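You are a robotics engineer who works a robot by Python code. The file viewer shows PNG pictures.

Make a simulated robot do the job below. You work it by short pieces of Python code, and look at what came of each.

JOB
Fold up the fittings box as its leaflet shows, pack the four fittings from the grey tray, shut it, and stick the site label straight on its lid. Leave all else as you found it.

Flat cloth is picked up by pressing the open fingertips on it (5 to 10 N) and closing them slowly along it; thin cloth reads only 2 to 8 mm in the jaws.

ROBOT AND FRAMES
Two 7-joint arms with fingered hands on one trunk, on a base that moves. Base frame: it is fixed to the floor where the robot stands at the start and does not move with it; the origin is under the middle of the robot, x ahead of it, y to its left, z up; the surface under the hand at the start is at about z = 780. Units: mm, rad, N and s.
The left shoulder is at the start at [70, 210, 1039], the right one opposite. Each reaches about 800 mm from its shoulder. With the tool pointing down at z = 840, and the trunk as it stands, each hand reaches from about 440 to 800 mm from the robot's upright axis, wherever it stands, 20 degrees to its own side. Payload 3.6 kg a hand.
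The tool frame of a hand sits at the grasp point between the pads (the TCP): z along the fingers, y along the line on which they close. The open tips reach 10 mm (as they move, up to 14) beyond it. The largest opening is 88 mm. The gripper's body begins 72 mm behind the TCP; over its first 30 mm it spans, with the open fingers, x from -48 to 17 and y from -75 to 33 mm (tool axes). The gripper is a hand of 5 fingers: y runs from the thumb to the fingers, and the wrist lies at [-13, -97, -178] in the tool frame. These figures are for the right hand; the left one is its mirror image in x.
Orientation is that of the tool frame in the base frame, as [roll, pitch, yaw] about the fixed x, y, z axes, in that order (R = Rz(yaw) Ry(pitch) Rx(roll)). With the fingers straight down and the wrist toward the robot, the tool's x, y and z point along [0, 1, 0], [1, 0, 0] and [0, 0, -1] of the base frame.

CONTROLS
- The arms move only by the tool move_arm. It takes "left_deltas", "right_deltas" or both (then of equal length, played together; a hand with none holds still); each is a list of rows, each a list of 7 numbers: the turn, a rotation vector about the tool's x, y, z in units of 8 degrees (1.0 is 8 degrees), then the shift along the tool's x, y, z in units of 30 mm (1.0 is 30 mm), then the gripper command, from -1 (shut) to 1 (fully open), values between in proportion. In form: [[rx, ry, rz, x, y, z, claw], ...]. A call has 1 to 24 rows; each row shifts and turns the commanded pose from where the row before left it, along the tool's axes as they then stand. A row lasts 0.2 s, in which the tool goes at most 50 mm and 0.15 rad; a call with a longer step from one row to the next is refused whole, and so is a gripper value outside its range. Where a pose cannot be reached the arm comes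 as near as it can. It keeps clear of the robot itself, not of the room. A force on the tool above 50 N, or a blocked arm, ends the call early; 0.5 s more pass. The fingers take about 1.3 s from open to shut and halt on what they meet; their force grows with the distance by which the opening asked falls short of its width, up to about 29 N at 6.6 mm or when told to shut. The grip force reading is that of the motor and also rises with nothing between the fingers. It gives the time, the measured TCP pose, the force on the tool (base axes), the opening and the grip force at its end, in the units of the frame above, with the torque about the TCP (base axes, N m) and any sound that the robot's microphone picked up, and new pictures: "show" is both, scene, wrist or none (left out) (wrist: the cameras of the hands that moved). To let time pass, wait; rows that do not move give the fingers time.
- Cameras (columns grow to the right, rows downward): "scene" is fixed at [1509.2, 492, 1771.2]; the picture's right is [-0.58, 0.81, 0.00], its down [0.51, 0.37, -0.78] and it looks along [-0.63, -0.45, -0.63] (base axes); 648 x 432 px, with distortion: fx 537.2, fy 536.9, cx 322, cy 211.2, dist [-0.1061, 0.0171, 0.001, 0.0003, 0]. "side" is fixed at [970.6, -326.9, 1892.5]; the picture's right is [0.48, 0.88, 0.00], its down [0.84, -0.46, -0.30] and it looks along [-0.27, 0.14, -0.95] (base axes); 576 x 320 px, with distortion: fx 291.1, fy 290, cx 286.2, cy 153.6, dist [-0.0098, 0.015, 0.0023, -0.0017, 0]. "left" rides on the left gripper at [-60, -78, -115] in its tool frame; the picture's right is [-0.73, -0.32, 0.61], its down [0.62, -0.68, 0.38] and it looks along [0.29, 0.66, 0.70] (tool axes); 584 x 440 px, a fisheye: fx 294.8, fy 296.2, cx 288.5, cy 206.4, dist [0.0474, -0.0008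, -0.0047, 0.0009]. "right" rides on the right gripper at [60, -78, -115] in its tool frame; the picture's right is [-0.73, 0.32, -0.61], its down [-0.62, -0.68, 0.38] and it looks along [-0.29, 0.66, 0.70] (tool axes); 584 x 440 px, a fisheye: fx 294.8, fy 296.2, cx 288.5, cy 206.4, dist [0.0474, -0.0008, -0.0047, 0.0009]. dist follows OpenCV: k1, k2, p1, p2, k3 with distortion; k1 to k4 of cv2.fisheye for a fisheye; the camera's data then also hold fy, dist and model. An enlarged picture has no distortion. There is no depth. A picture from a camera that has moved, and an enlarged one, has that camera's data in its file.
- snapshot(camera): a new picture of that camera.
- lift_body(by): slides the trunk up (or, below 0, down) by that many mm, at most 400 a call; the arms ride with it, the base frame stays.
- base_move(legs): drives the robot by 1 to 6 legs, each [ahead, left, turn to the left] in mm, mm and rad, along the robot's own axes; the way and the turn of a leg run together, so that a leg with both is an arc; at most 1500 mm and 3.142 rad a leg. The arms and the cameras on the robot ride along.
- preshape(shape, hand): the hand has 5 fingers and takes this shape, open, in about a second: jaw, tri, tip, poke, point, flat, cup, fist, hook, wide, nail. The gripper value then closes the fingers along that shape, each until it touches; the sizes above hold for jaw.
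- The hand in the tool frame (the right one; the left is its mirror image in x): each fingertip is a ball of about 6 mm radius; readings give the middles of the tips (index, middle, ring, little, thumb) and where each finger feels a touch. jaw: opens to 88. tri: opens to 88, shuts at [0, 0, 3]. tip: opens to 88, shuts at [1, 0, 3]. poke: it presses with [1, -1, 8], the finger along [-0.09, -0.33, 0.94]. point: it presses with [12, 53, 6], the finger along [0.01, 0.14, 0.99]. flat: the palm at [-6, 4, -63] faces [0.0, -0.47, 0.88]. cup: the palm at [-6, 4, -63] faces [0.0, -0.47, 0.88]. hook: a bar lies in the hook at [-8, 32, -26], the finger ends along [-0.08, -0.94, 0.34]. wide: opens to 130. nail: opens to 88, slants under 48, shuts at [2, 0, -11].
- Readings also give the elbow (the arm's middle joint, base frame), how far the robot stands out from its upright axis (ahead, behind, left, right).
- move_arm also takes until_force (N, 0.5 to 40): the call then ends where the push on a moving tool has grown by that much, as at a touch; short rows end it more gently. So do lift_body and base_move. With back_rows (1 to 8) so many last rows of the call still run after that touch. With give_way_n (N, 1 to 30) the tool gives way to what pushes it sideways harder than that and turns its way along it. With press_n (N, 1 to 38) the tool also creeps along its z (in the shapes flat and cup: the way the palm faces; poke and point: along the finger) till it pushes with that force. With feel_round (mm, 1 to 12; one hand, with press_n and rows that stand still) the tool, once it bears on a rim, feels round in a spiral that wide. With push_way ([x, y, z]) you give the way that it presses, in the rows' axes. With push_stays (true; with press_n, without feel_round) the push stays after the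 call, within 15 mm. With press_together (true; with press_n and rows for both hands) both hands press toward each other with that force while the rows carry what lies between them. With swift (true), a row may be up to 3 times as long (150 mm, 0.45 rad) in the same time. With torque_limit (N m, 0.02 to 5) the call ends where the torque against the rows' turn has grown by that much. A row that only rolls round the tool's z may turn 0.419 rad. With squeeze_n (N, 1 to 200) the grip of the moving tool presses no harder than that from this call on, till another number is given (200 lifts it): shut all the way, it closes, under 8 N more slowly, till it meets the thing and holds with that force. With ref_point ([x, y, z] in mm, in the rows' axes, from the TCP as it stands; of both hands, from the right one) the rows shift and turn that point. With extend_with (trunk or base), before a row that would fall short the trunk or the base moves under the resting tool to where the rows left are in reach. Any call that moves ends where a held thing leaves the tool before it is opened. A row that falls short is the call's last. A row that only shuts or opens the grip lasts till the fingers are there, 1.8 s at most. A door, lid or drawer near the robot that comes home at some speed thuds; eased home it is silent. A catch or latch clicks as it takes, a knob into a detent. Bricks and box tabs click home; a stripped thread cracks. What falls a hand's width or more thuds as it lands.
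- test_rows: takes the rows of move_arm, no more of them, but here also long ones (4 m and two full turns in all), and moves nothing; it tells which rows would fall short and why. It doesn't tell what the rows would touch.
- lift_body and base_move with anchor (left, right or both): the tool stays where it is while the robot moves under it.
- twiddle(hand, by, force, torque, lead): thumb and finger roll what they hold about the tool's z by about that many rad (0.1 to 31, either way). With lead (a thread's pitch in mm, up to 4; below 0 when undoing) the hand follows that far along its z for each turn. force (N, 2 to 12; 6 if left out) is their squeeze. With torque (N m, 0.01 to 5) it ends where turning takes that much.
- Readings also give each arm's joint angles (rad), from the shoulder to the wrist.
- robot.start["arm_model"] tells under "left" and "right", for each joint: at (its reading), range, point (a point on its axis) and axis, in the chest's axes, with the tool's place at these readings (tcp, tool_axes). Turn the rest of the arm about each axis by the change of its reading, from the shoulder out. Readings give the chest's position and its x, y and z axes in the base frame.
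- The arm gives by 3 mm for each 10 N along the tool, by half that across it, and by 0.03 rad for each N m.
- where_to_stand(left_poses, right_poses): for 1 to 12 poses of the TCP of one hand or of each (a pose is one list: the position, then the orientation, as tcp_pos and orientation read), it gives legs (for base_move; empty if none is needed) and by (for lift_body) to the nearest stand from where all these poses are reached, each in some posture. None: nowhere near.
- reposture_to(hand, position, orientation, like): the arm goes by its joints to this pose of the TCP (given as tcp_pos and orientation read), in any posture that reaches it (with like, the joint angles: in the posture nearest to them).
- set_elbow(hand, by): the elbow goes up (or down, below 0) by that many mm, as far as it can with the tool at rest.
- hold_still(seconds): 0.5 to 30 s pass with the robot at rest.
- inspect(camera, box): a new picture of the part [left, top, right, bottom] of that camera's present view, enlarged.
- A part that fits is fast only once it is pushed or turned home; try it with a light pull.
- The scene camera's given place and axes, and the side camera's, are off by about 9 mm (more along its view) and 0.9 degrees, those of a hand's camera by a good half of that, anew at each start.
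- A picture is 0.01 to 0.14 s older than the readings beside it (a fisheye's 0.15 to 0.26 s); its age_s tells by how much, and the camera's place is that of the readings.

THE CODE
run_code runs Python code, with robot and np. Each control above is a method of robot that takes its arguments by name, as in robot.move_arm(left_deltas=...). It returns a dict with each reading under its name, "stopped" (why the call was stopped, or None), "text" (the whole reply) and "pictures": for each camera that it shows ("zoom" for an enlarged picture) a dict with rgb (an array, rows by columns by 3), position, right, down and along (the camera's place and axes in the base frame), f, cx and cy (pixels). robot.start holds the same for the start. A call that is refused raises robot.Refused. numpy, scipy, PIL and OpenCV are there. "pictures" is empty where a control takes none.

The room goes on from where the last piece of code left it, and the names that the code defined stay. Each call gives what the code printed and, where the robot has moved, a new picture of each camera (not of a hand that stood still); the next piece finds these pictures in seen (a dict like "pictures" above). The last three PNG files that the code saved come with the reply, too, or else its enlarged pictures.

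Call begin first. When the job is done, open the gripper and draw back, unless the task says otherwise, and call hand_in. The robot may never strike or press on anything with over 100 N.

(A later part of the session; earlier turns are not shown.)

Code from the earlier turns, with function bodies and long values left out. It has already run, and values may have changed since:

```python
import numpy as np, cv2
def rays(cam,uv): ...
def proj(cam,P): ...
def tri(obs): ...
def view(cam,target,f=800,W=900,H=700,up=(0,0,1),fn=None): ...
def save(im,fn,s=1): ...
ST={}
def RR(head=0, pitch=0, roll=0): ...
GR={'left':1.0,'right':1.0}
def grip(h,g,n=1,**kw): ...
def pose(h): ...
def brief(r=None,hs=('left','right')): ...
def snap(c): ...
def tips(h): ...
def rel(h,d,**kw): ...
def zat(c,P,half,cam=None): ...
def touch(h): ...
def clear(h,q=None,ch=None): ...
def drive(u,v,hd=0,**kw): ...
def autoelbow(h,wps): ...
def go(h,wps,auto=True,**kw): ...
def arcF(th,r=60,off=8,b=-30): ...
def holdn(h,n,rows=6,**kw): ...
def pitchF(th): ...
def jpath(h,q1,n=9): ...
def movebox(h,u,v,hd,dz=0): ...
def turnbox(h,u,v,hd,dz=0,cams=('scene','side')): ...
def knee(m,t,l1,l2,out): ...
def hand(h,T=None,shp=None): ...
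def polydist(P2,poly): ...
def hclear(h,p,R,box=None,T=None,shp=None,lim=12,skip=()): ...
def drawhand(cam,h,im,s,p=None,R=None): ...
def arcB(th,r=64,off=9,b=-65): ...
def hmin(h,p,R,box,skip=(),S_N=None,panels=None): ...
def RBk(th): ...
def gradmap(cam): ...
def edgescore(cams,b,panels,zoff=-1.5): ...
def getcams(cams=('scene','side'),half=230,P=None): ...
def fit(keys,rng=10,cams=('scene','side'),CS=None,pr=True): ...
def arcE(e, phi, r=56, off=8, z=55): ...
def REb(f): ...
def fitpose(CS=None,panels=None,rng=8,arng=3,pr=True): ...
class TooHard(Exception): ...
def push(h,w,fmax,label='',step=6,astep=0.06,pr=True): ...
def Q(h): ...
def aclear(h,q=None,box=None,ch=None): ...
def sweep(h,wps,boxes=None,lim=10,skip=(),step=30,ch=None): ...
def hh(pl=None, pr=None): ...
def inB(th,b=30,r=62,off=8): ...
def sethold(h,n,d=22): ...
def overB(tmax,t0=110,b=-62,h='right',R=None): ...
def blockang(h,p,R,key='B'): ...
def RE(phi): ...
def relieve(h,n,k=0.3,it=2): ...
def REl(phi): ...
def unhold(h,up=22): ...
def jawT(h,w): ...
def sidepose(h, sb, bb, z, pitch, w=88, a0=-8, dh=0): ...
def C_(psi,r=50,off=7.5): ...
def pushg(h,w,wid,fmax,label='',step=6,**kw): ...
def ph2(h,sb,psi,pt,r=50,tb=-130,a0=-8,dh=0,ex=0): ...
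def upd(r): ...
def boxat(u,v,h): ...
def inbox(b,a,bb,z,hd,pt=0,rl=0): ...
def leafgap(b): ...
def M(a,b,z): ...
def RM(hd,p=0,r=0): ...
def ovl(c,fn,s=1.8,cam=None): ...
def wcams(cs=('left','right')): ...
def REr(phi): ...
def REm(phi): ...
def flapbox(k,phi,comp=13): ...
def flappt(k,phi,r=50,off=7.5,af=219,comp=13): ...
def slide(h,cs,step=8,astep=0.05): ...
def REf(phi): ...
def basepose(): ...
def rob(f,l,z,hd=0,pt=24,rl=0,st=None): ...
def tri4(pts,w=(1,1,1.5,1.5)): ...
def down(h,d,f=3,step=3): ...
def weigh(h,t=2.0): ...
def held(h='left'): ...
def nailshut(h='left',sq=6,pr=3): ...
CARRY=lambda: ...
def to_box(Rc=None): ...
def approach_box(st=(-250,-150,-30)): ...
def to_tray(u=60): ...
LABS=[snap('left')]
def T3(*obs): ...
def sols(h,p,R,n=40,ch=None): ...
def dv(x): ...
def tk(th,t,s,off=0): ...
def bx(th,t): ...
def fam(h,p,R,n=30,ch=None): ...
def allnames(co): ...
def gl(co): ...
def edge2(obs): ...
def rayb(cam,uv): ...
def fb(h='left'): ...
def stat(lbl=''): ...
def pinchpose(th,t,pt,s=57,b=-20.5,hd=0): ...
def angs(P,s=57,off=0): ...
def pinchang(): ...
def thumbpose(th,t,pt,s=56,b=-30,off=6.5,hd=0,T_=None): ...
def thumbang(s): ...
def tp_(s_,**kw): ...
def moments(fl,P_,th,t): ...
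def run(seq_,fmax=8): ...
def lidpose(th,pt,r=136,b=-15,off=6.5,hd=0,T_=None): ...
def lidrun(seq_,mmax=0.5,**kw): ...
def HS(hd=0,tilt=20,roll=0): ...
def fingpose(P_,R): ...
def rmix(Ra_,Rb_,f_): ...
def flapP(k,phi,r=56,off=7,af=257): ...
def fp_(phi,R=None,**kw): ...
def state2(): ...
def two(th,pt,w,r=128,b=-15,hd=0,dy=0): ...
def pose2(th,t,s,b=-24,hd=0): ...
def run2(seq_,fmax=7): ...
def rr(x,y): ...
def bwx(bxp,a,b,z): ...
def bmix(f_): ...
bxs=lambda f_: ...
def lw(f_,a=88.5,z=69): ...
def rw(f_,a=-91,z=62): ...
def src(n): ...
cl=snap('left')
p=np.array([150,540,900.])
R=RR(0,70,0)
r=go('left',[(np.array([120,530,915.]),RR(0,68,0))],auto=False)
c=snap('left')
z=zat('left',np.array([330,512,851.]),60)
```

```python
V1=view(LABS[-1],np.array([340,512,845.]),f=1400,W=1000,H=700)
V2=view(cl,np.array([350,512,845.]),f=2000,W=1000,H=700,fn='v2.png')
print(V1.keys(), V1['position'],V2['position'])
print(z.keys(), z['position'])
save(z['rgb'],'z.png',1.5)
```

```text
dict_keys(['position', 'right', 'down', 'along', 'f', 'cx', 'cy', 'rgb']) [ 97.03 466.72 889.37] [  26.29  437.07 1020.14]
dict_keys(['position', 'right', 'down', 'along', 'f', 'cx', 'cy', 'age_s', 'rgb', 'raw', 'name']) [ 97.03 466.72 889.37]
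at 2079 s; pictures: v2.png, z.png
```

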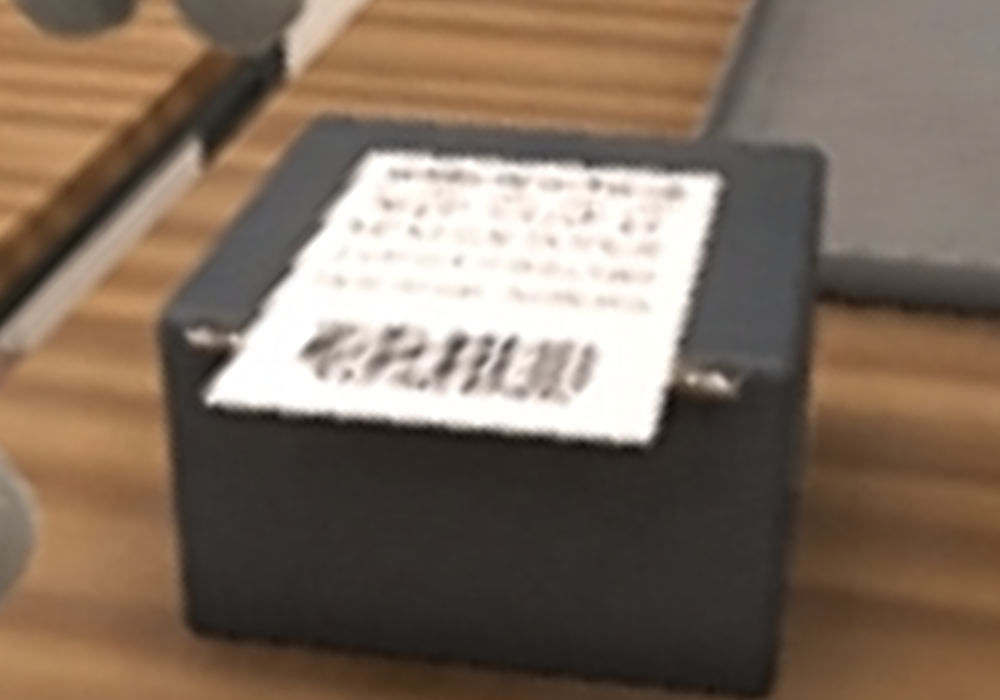

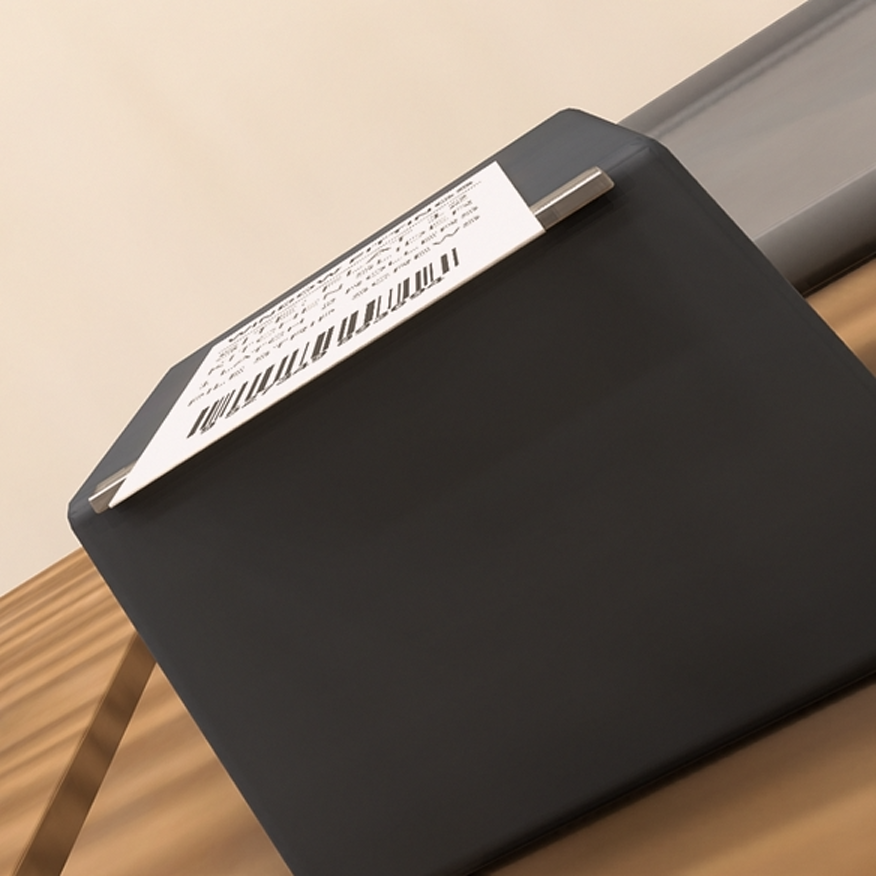

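```python
for nm,a,b in [('nl',(210,305),(205,403)),('nr',(700,311),(651,446)),('fl',(372,236),(367,153)),('fr',(708,239),(724,175)),('bar r',(775,298),(738,380)),('bar l',(195,288),(190,333)),('bot l',(183,660),(190,632)),('bot r',(818,695),(772,692))]:
    print(nm,tri([(V1,a),(V2,b)]))
```

```text
nl (array([295.95, 549.05, 858.5 ]), [0.4, 0.4])
nr (array([296.76, 475.05, 859.55]), [0.2, 0.2])
fl (array([406.65, 554.25, 858.39]), [0.0, 0.0])
fr (array([411.06, 478.3 , 858.68]), [0.1, 0.1])
bar r (array([324.44, 464.45, 857.91]), [0.3, 0.3])
bar l (array([320.8 , 561.54, 857.52]), [0.1, 0.1])
bot l (array([327.2 , 569.41, 787.02]), [0.1, 0.1])
bot r (array([333.26, 454.91, 787.17]), [0.7, 0.7])
at 2079 s; pictures: none, as the robot has not moved
```

```python
RL=RR(2.2,69,0)
r=go('left',[(np.array([225,510,862.]),RL),(np.array([262,510.5,858.]),RL)],auto=False,margin=5,step=12,until_force=4)
print(ST['left_joint angles'],clear('left'),ST['stopped'])
robot.hold_still(seconds=0.5); c=snap('left'); LABS.append(c)
z2=zat('left',np.array([300,512,855.]),75)
save(z2['rgb'],'z.png',1.5)
print(np.round(tips('left'),1))
```

```text
left [261.42 510.67 857.7 ] hpr [ 2.13 68.5  -0.  ] F [ 0.58 -0.07  0.  ] w 39.5 gf 0.1 elb [-219.  521.  924.]
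[-0.106, -0.126, 0.016, 1.461, -0.033, 0.492, -0.094] {'leaf': 95, 'wall': 1154, 'table': 49} None
[[273.9 504.6 880.3]
 [273.  518.1 880.5]
 [215.7 529.6 868.8]
 [209.3 539.  869.5]
 [254.4 510.7 831.5]]
at 2084 s; pictures: scene, left, side, z.png
```

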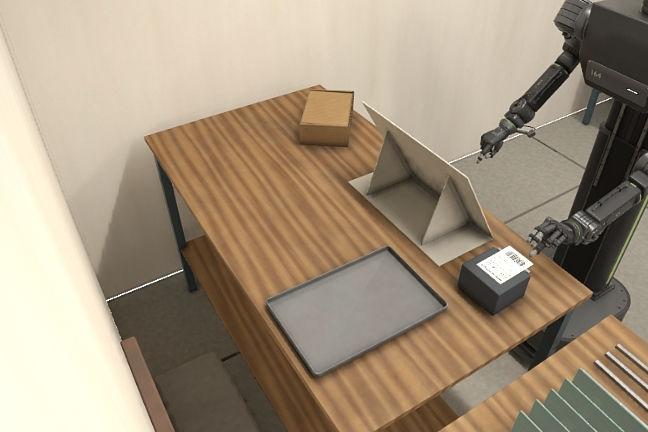

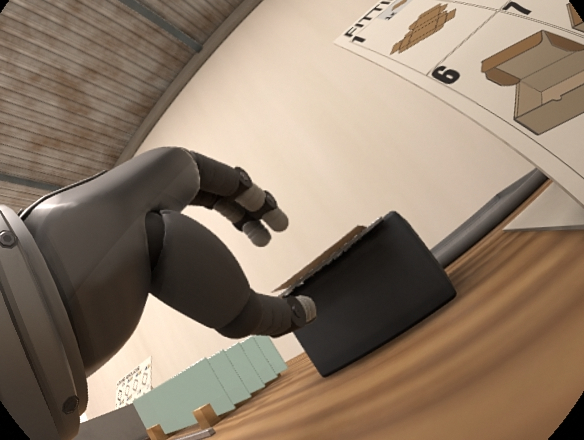

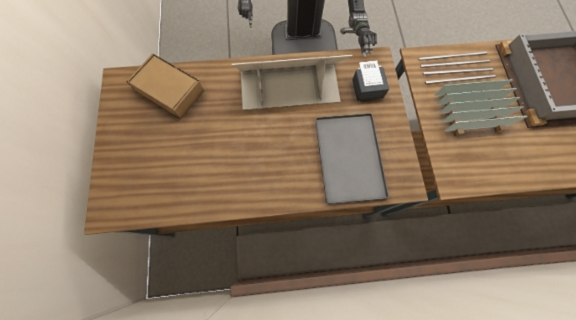

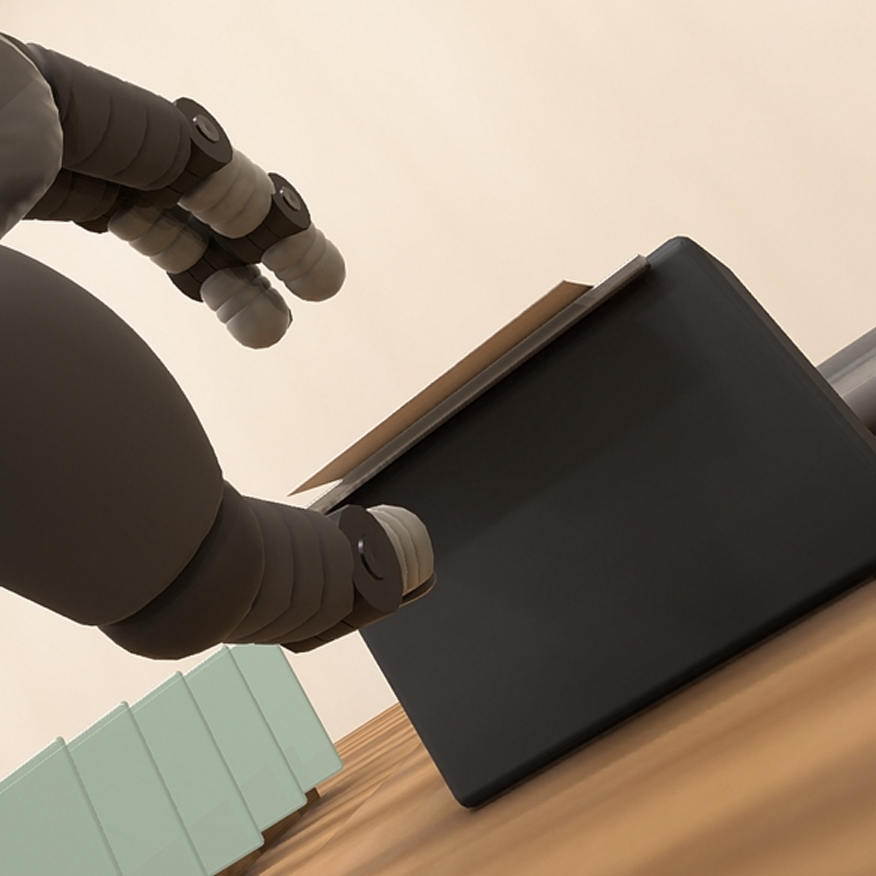

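```python
def TZ(*obs,s=1.5): return tri([(c,(x/s,y/s)) for c,(x,y) in obs])
print('nl',TZ((z,(109,507)),(z2,(289,495))))
print('nr',TZ((z,(545,231)),(z2,(563,281))))
print('bar r',TZ((z,(607,177)),(z2,(645,261))))
tp=np.array(tips('left'))
print(proj(z2,tp)*1.5)
for i,uv in [(0,(317,273)),(1,(263,322)),(4,(407,548))]:
    d=rays(z2,np.array([[uv[0]/1.5,uv[1]/1.5]]))[0]; d=d/np.linalg.norm(d); w=tp[i]-z2['position']; print(i,'seen - true',(d*(d@w)-w).round(1))
```

```text
nl (array([308.78, 554.37, 856.39]), [0.0, 0.0])
nr (array([308.08, 476.04, 856.91]), [0.6, 0.6])
bar r (array([337.1 , 464.6 , 854.38]), [0.6, 0.6])
[[312.46 266.94]
 [258.3  310.61]
 [ -1.55 441.72]
 [-88.77 484.55]
 [391.08 554.34]]
0 seen - true [ 0.4  0.1 -1.3]
1 seen - true [ 0.4  0.6 -2.1]
4 seen - true [ 1.1 -2.1 -0.5]
at 2084 s; pictures: none, as the robot has not moved
```

```python
r=go('left',[(np.array([285,490,860.]),RL)],auto=False,margin=5,step=12,until_force=4)
robot.hold_still(seconds=0.5); z3=zat('left',np.array([305,512,855.]),75); save(z3['rgb'],'z3.png',1.5)
r=go('left',[(np.array([285,545,860.]),RL)],auto=False,margin=5,step=12,until_force=4)
robot.hold_still(seconds=0.5); z4=zat('left',np.array([305,512,855.]),90); save(z4['rgb'],'z4.png',1.5)
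print(ST['left_joint angles'],clear('left'),ST['stopped'])
```

```text
left [285.02 489.88 859.5 ] hpr [ 2.8  68.96 -0.48] F [-0.84  0.18 -0.5 ] w 39.5 gf 0.1 elb [-193.  517.  926.]
   clear {'leaf': 72, 'wall': 1134, 'table': 34}
left [284.6  545.79 858.9 ] hpr [ 2.93 69.02 -0.8 ] F [-0.42  0.47 -0.5 ] w 39.5 gf 0.1 elb [-194.  564.  922.]
   clear {'leaf': 122, 'wall': 1189, 'table': 34}
[-0.031, 0.021, -0.045, 1.393, 0.204, 0.497, -0.182] {'leaf': 122, 'wall': 1189, 'table': 34} None
at 2090 s; pictures: scene, left, side, z3.png, z4.png
```

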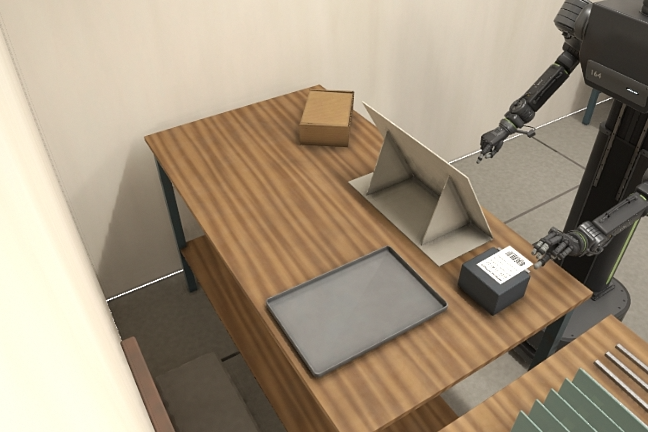

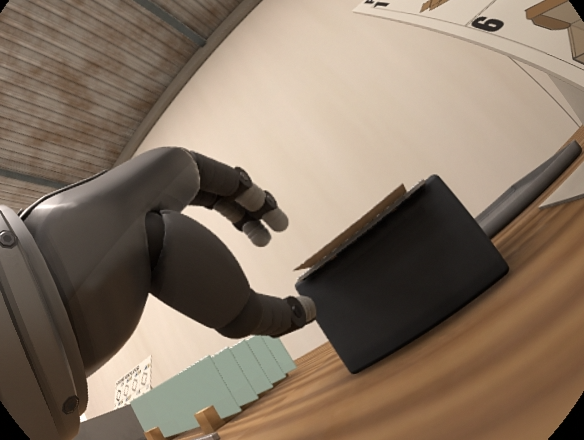

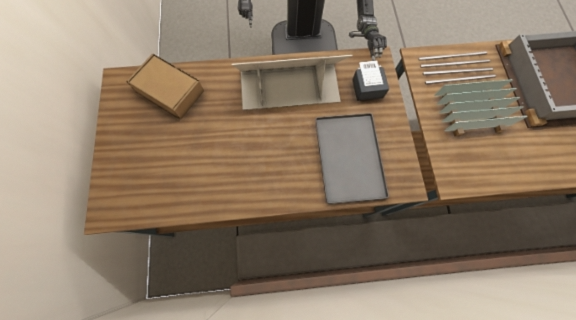

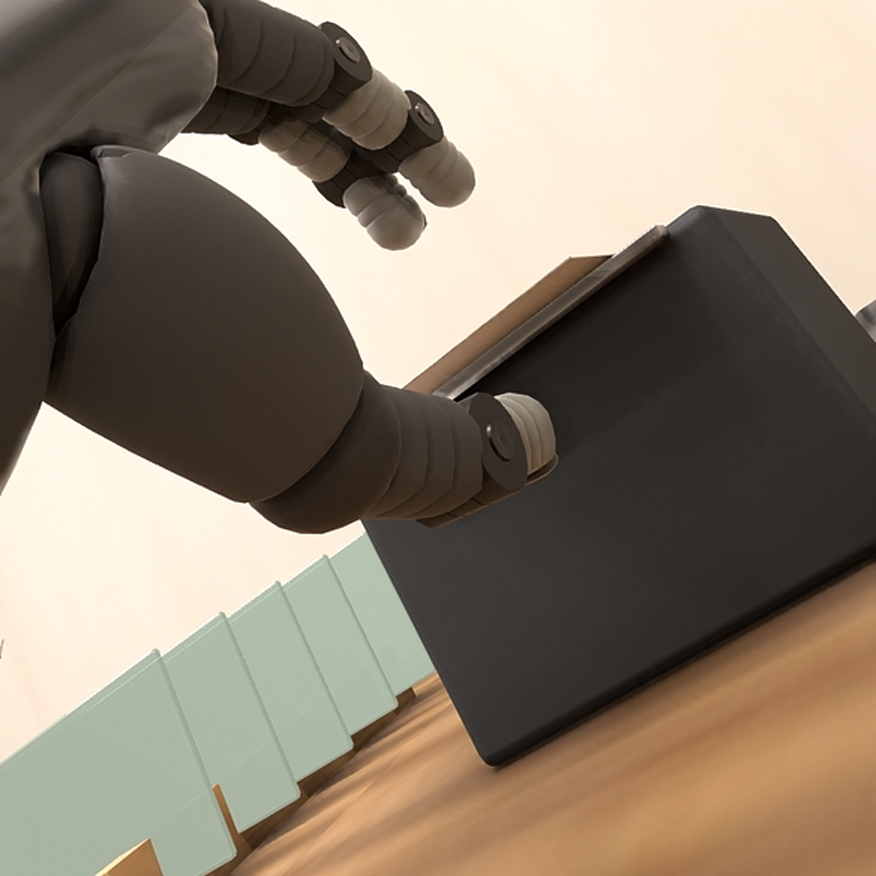

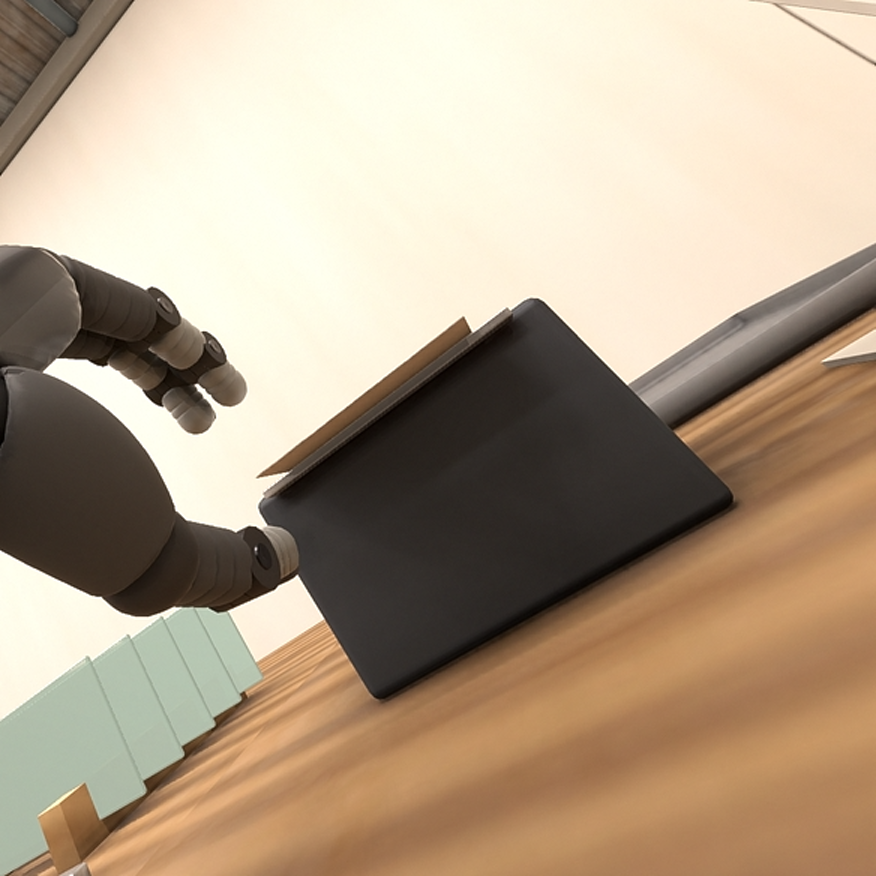

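```python
print('nr 3-4',TZ((z3,(571,257)),(z4,(464,317))))
print('nr all',TZ((z,(545,231)),(z2,(563,281)),(z3,(571,257)),(z4,(464,317))))
print('nl all',TZ((z,(109,507)),(z2,(289,495)),(z4,(257,477))))
print('bar r',TZ((z3,(664,228)),(z4,(509,310))))
print('bot l',TZ((z3,(493,766)),(z4,(380,698)),(z2,(470,807))))
```

```text
nr 3-4 (array([305.59, 476.05, 857.65]), [1.0, 1.0])
nr all (array([305.65, 475.91, 857.27]), [0.6, 1.0, 1.4, 0.6])
nl all (array([307.28, 553.38, 856.64]), [0.3, 0.5, 0.6])
bar r (array([334.43, 464.51, 856.05]), [0.6, 0.6])
bot l (array([334.41, 570.57, 782.34]), [1.0, 0.2, 1.2])
at 2090 s; pictures: none, as the robot has not moved
```

```python
RL=RR(1.0,69,0)
r=go('left',[(np.array([288,514.5,859.]),RL)],auto=False,margin=0,step=12,until_force=4)
r=go('left',[(np.array([315,514.5,859.]),RL)],auto=False,margin=0,step=5,until_force=3)
print(ST['stopped'],clear('left'),touch('left'))
print(GR)
grip('left',-0.62,n=4)
robot.hold_still(seconds=0.5); z5=zat('left',np.array([315,514,857.]),55); save(z5['rgb'],'z5.png',1.5)
brief(None,['left']); print(np.round(tips('left'),1))
zs=zat('side',np.array([340,514,857.]),120); save(zs['rgb'],'zs.png',1.5)
zc=zat('scene',np.array([340,514,857.]),100); save(zc['rgb'],'zc.png',1.5)
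```

```text
left [288.49 513.66 858.7 ] hpr [ 1.07 68.96 -0.16] F [-0.05 -0.13 -0.4 ] w 39.5 gf 0.2 elb [-189.  547.  923.]
   clear {'leaf': 95, 'wall': 1161, 'table': 31}
left [315.02 515.86 857.1 ] hpr [ 1.01 68.9  -0.16] F [-0.25 -0.44  0.1 ] w 39.5 gf 0.1 elb [-163.  550.  926.]
   clear {'leaf': 85, 'wall': 1162, 'table': 19}
None {'leaf': 85, 'wall': 1162, 'table': 19} {}
{'left': -0.09090909090909094, 'right': 1.0}
left [315.21 515.94 857.  ] hpr [ 1.01 68.9  -0.16] F [ 0.46  1.19 -0.3 ] w 16.1 gf 0.1 elb [-163.  550.  926.]
[[324.3 508.8 868.4]
 [322.9 523.4 868.9]
 [269.8 535.9 867.7]
 [264.7 546.1 868.1]
 [311.5 515.8 842.1]]
at 2096 s; pictures: scene, left, side, z5.png, zs.png, zc.png
```

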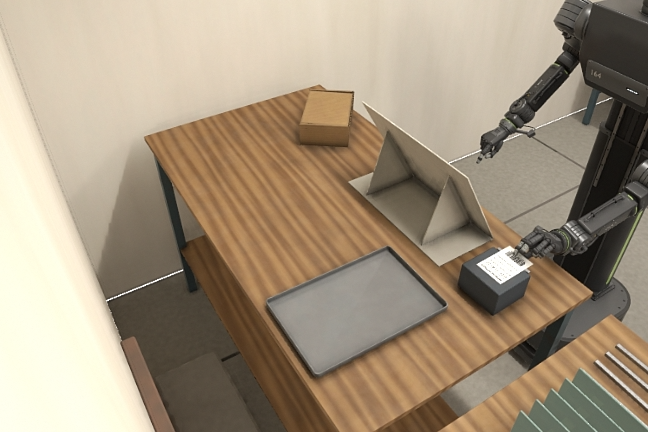

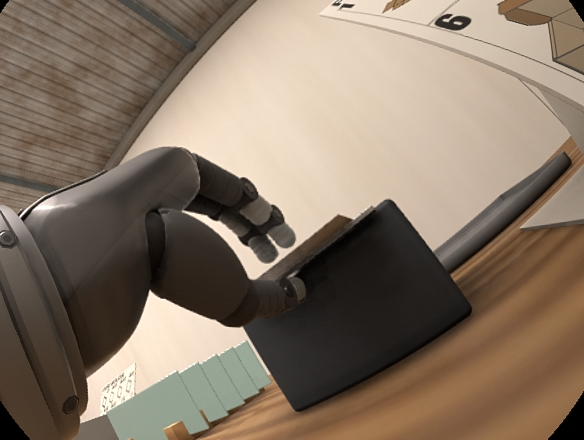

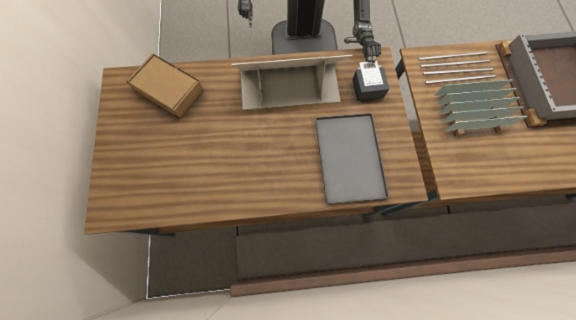

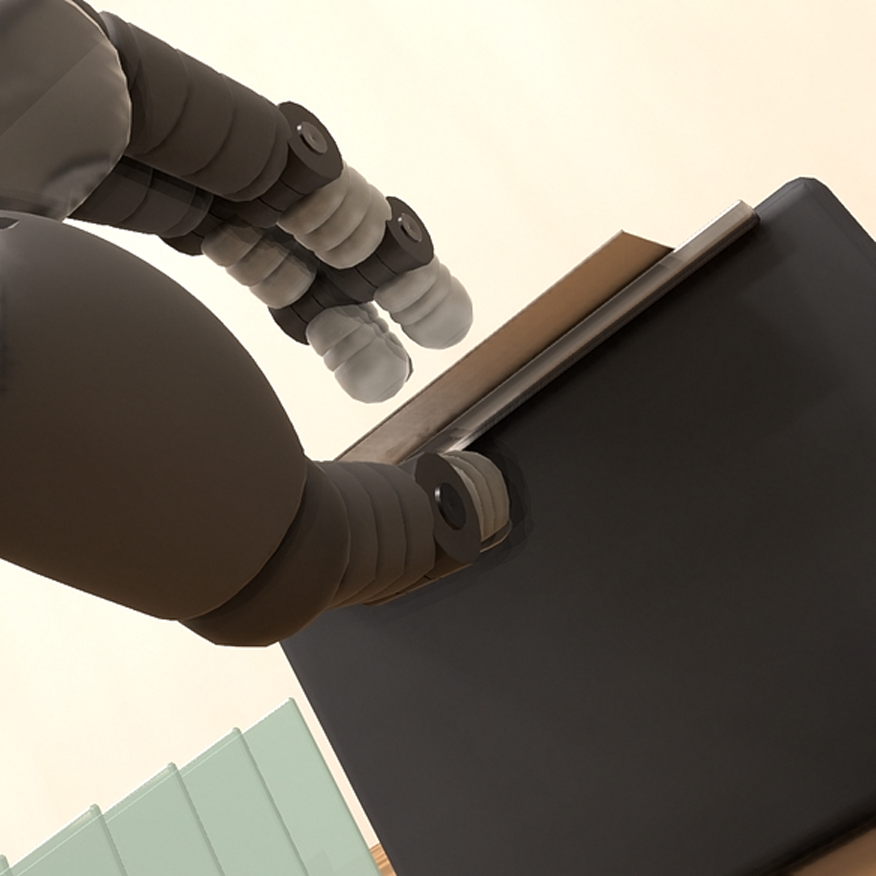

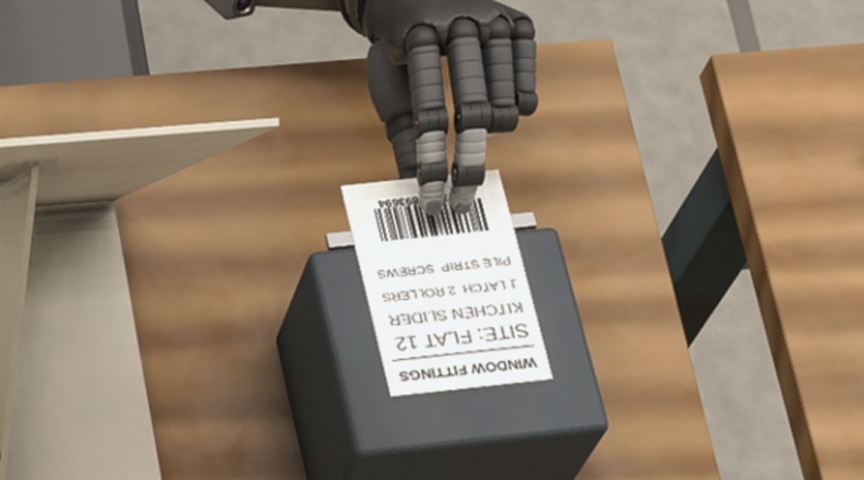

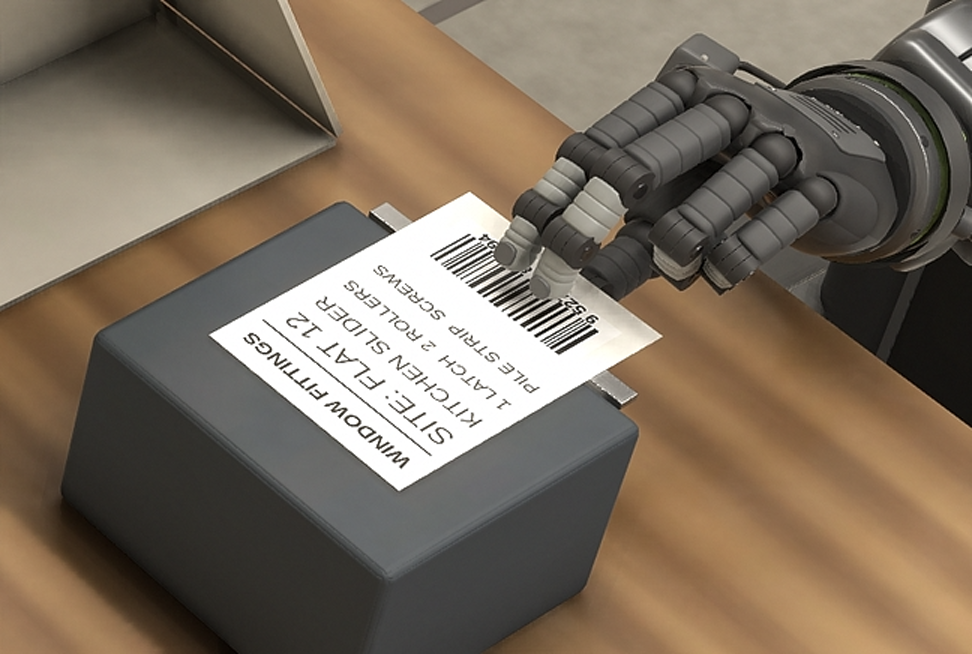

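```python
P={}
for nm,a,b in [('nr',(341,186),(469,192)),('nl',(498,170),(663,336)),('fr',(390,396),(209,331)),('fl',(553,379),(400,491)),('idx',(431,201),(516,250)),('mid',(461,199),(551,280)),('barR',(326,234),(386,202)),('barL',(534,212),(637,394))]:
    P[nm]=TZ((zs,a),(zc,b)); print(nm,P[nm])
```

```text
nr (array([306.79, 474.01, 862.67]), [1.5, 1.5])
nl (array([304.21, 549.37, 862.89]), [1.8, 1.8])
fr (array([419.75, 477.36, 863.12]), [1.9, 1.9])
fl (array([417.24, 553.56, 862.52]), [1.8, 1.8])
idx (array([328.08, 508.97, 877.24]), [1.8, 1.8])
mid (array([327.99, 523.2 , 876.65]), [1.7, 1.7])
barR (array([331.23, 463.08, 861.43]), [1.6, 1.6])
barL (array([328.58, 561.9 , 862.5 ]), [1.5, 1.5])
at 2096 s; pictures: none, as the robot has not moved
```

```python
RL=RR(1.9,69,0)
r=go('left',[(np.array([316,512.0,860.]),RL)],auto=False,margin=0,step=3,hold=3)
stat('before')
grip('left',-1,n=5,squeeze_n=10)
brief(None,['left']); print(np.round(tips('left'),1),touch('left'))
stat('pinched')
robot.hold_still(seconds=0.5); z5=zat('left',np.array([315,514,857.]),55); save(z5['rgb'],'z5.png',1.5)
zs=zat('side',np.array([340,514,857.]),120); save(zs['rgb'],'zs.png',1.5)
zc=zat('scene',np.array([340,514,857.]),100); save(zc['rgb'],'zc.png',1.5)
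```

```text
left [316.91 512.54 859.3 ] hpr [ 1.69 68.79  0.16] F [ 0.5   1.09 -0.2 ] w 16.1 gf 0.1 elb [-160.  546.  924.]
   clear {'leaf': 81, 'wall': 1157, 'table': 21}
before L [-0.1  0.1  0.2] R [-0.1  0.1 -0.2] w 16.1 gf 0.0 {} tipsI/T [-512.3  675.2   88.3] [-526.8  672.8   62. ] Rtip [-530.6   52.7  -79.5] [0.08, -0.03, -0.08, 1.26, 0.23, 0.52, -0.26]
left [316.59 512.51 859.6 ] hpr [ 1.84 68.9   0.  ] F [-0.6  -1.13  0.7 ] w 0.0 gf 9.9 elb [-160.  546.  924.]
[[321.5 505.7 861.3]
 [319.2 520.8 861.6]
 [264.9 532.1 872.3]
 [260.1 540.6 874.7]
 [315.5 511.9 853.6]] {'I': [-516.6, 672.7, 75.3], 'M': [-526.0, 682.8, 75.9], 'T': [-526.0, 673.3, 74.8]}
pinched L [ 0.1 -0.3  0.7] R [ 0.3 -0.1 -0.1] w 0.0 gf 10.2 {'I': [-516.0, 672.6, 75.8], 'M': [-525.6, 682.8, 74.5], 'T': [-526.5, 674.0, 76.6]} tipsI/T [-517.   671.6   79.5] [-525.   673.7   71.1] Rtip [-530.6   52.7  -79.5] [0.08, -0.03, -0.08, 1.26, 0.23, 0.52, -0.26]
at 2100 s; pictures: scene, left, side, z5.png, zs.png, zc.png
```

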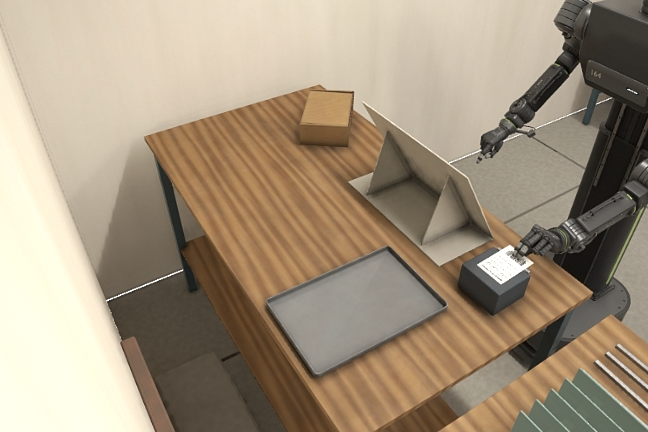

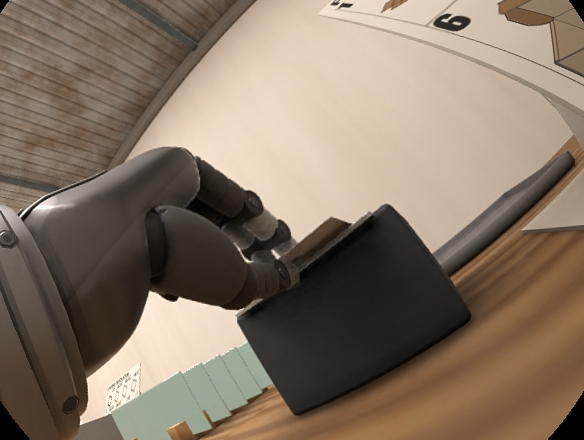

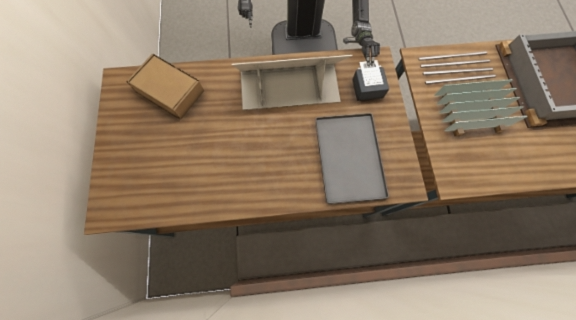

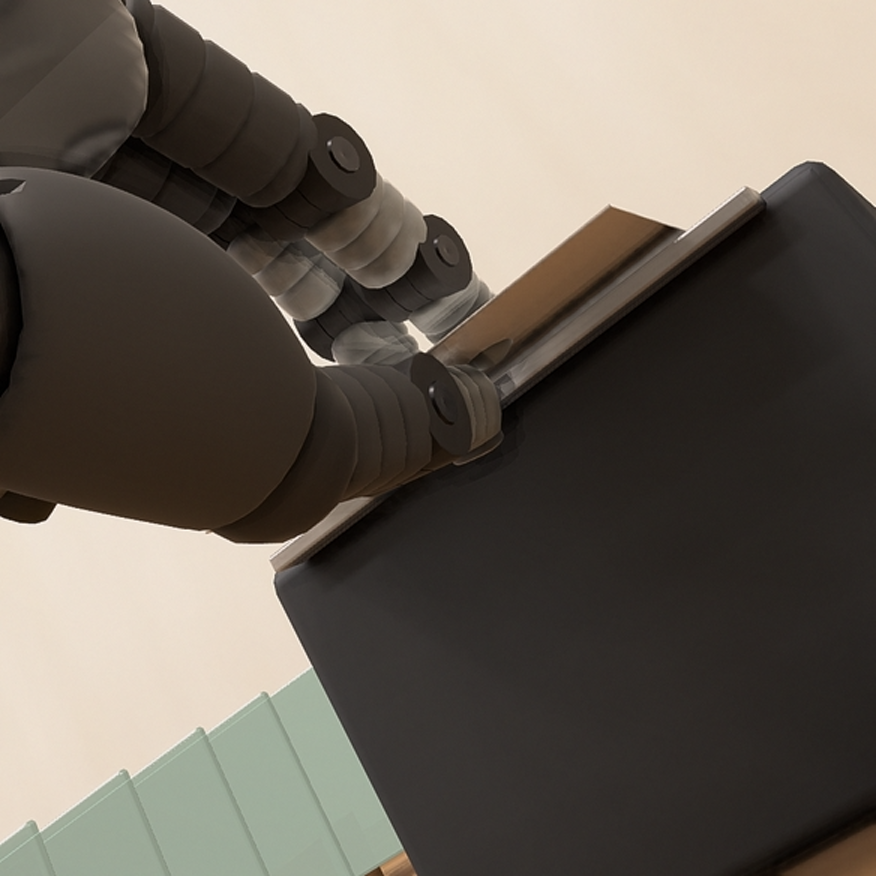

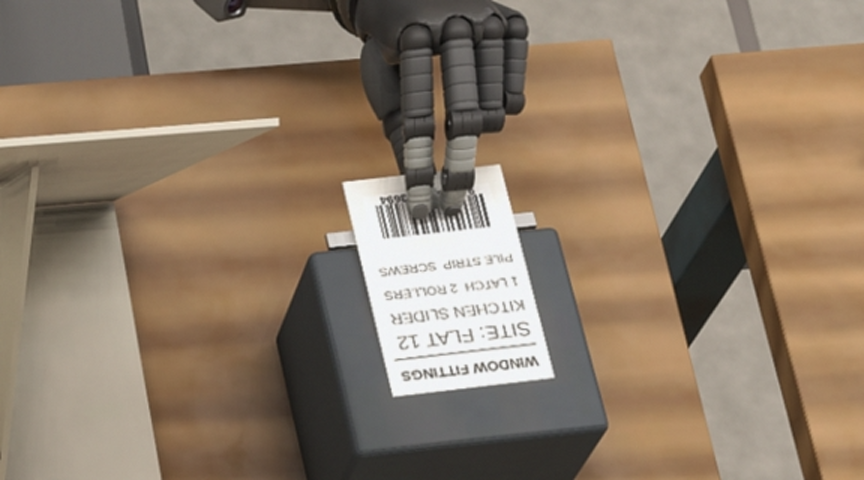

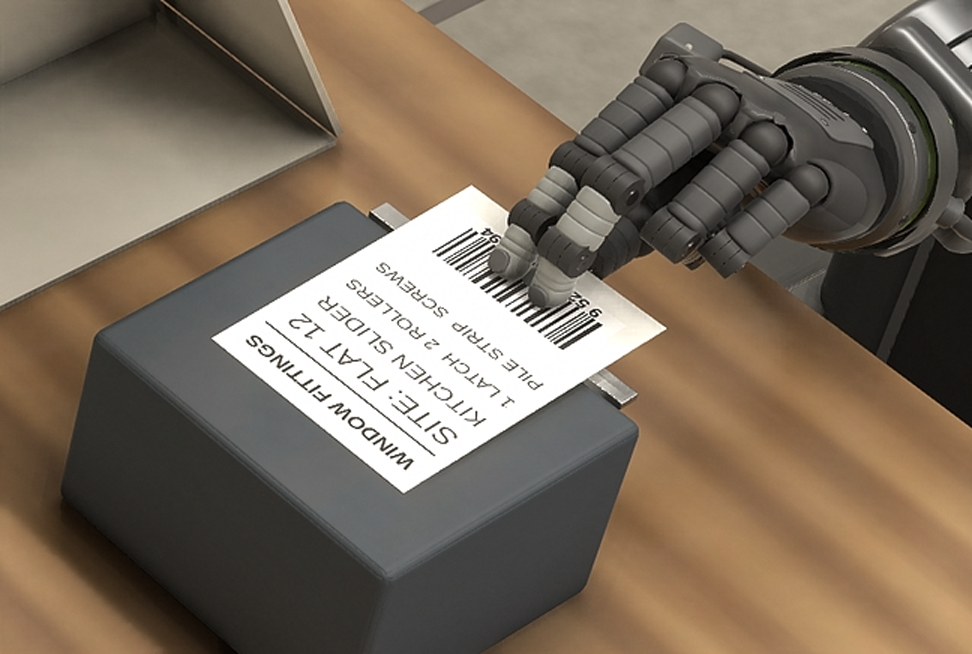

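```python
r=rel('left',(-10,-0.3,8),auto=False,margin=0,step=2.5,until_force=4)
print(ST['stopped']); stat('pull1'); print(np.round(tips('left'),1))
def lablook(P=None,h=100):
    global z5,zs,zc
    P=pose('left')[0]+pose('left')[1][:,2]*35 if P is None else np.array(P,float)
    robot.hold_still(seconds=0.5)
    z5=zat('left',P,75); save(z5['rgb'],'z5.png',1.5)
    zs=zat('side',P,h*1.2); save(zs['rgb'],'zs.png',1.5)
    zc=zat('scene',P,h); save(zc['rgb'],'zc.png',1.5)
lablook()
```

```text
left [307.14 512.42 867.5 ] hpr [ 1.84 68.9   0.  ] F [0.45 0.96 0.5 ] w 0.0 gf 10.3 elb [-172.  547.  922.]
   clear {'leaf': 91, 'wall': 1156, 'table': 31}
None
pull1 L [-0.1  0.2  0.2] R [-0.3 -0.2 -0.4] w 0.0 gf 10.4 {'I': [-524.2, 666.0, 83.8], 'M': [-533.8, 677.9, 83.7], 'T': [-531.6, 668.5, 82.1]} tipsI/T [-524.3  665.8   87.2] [-532.3  667.8   78.8] Rtip [-530.6   52.6  -79.5] [0.04, -0.04, -0.08, 1.34, 0.23, 0.48, -0.27]
[[311.1 505.3 869.7]
 [309.5 520.  870.3]
 [253.8 531.5 883.1]
 [249.5 541.6 884.6]
 [305.9 511.7 861.3]]
at 2103 s; pictures: scene, left, side, z5.png, zs.png, zc.png
```

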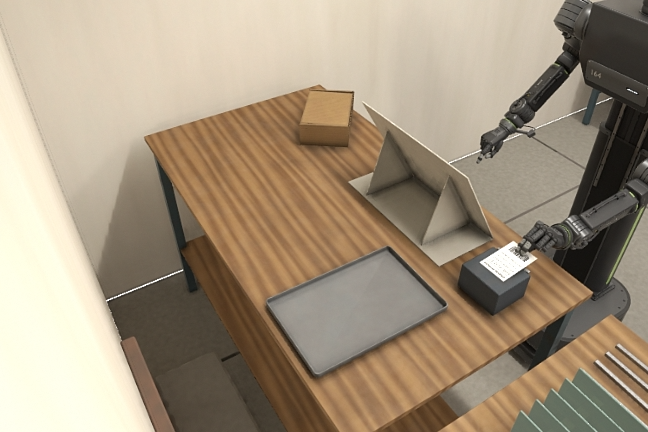

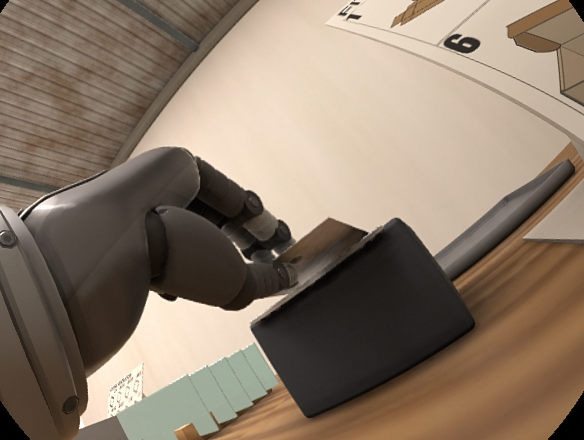

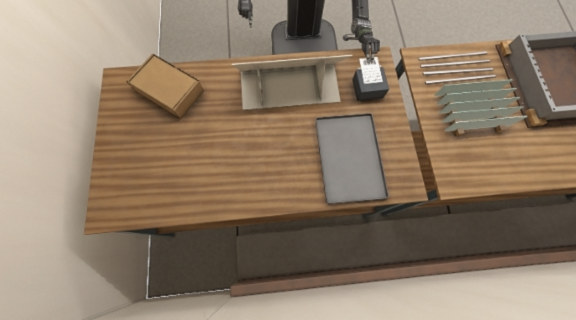

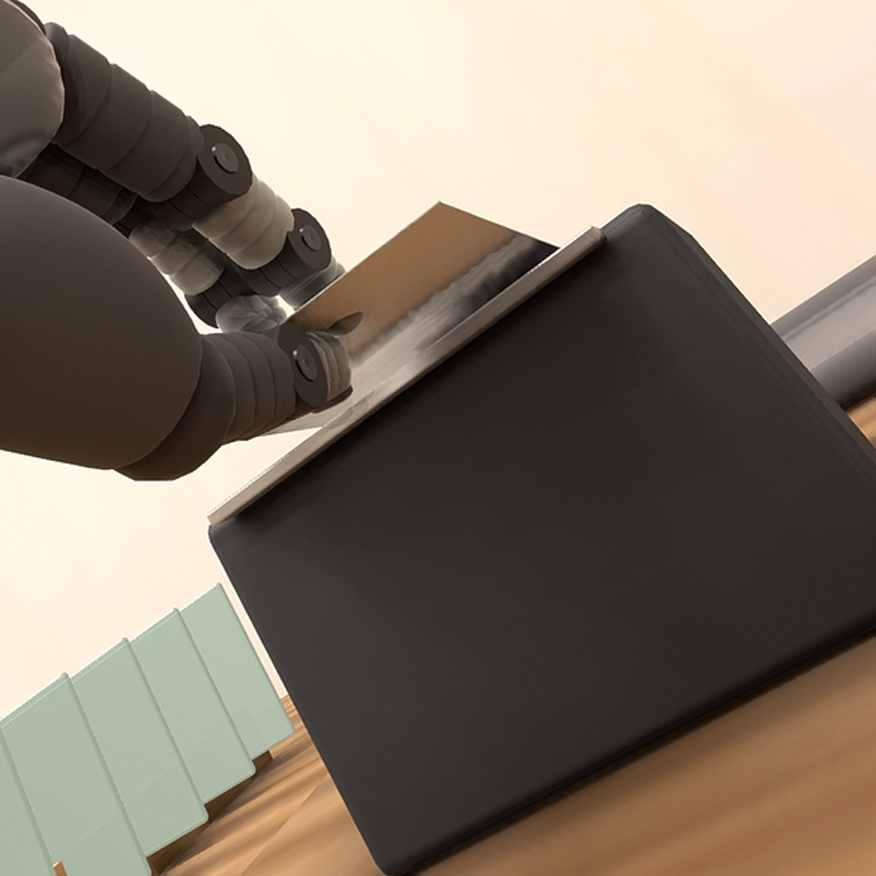

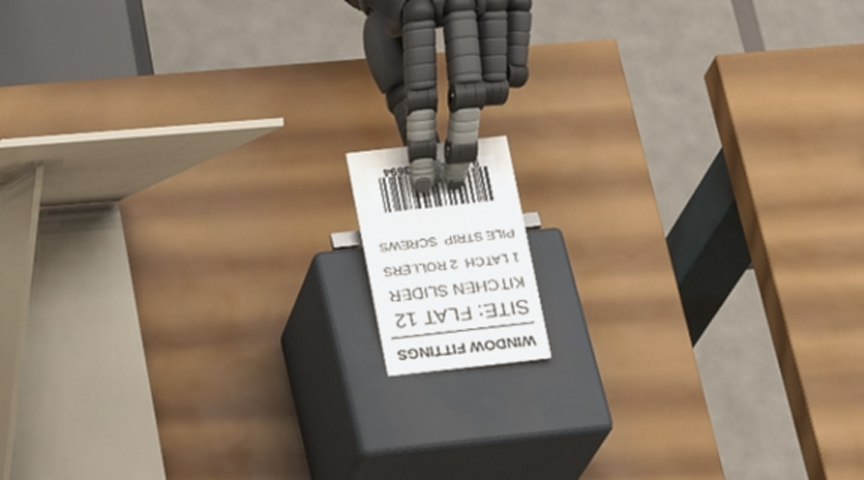

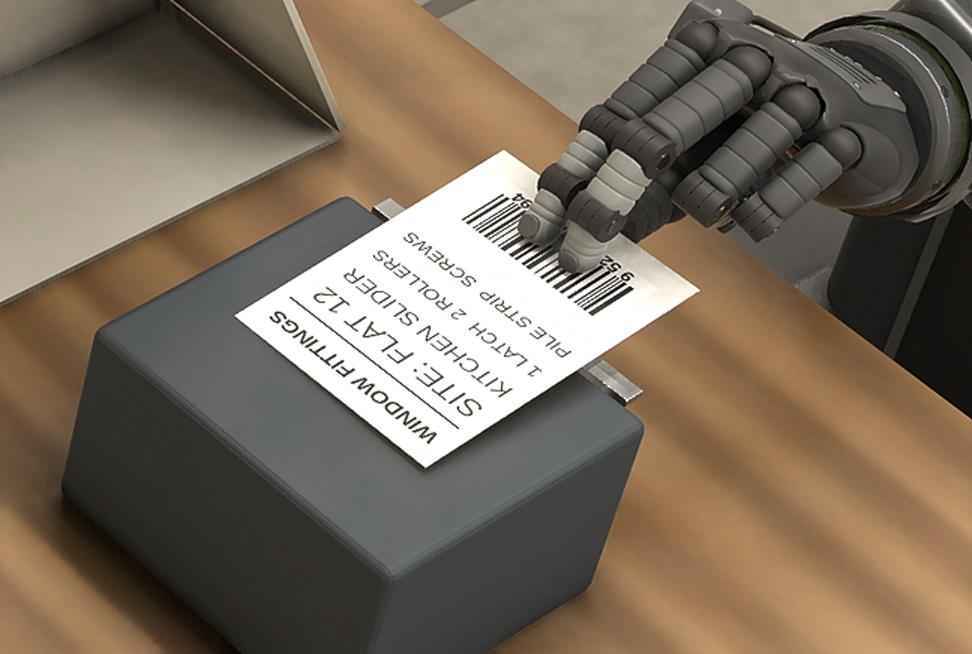

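```python
r=rel('left',(0,0,30),auto=False,margin=0,step=3,until_force=4)
print(ST['stopped']); stat('up30'); print(np.round(tips('left'),1))
r=rel('left',(0,0,40),auto=False,margin=0,step=4,until_force=4)
print(ST['stopped']); stat('up70'); print(np.round(tips('left'),1))
lablook()
```

```text
left [307.03 511.17 898.  ] hpr [ 1.69 68.79  0.16] F [ 0.32  1.01 -0.2 ] w 0.0 gf 10.0 elb [-177.  549.  922.]
None
up30 L [-0.1 -0.1  0.1] R [-0.5 -0.1 -0.3] w 0.0 gf 10.1 {'I': [-524.8, 663.9, 112.8], 'M': [-533.3, 675.4, 114.0], 'T': [-530.2, 669.3, 113.6]} tipsI/T [-524.2  663.8  116.9] [-531.8  669.5  110.8] Rtip [-530.6   52.6  -79.5] [0.01, -0.02, -0.09, 1.48, 0.34, 0.38, -0.37]
[[310.  503.7 899.4]
 [311.7 519.8 900.8]
 [253.7 530.3 913.9]
 [249.5 540.4 915.4]
 [307.4 512.8 893.3]]
left [306.39 512.64 936.2 ] hpr [ 1.69 68.79  0.16] F [-0.34 -0.48  0.  ] w 0.0 gf 9.6 elb [-183.  547.  923.]
None
up70 L [ 0.2 -0.1 -0. ] R [ 0.   0.2 -0.1] w 0.0 gf 10.4 {'I': [-526.6, 664.7, 150.6], 'M': [-535.3, 676.1, 152.3], 'T': [-530.7, 670.7, 151.8]} tipsI/T [-525.6  664.8  155.1] [-533.2  670.5  149. ] Rtip [-530.7   52.6  -79.4] [0.0, -0.04, -0.08, 1.63, 0.46, 0.25, -0.51]
[[309.5 505.3 937.6]
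 [310.4 520.  939.5]
 [253.3 531.9 952.1]
 [249.  542.1 953.7]
 [306.9 514.4 931.5]]
at 2109 s; pictures: scene, left, side, z5.png, zs.png, zc.png
```

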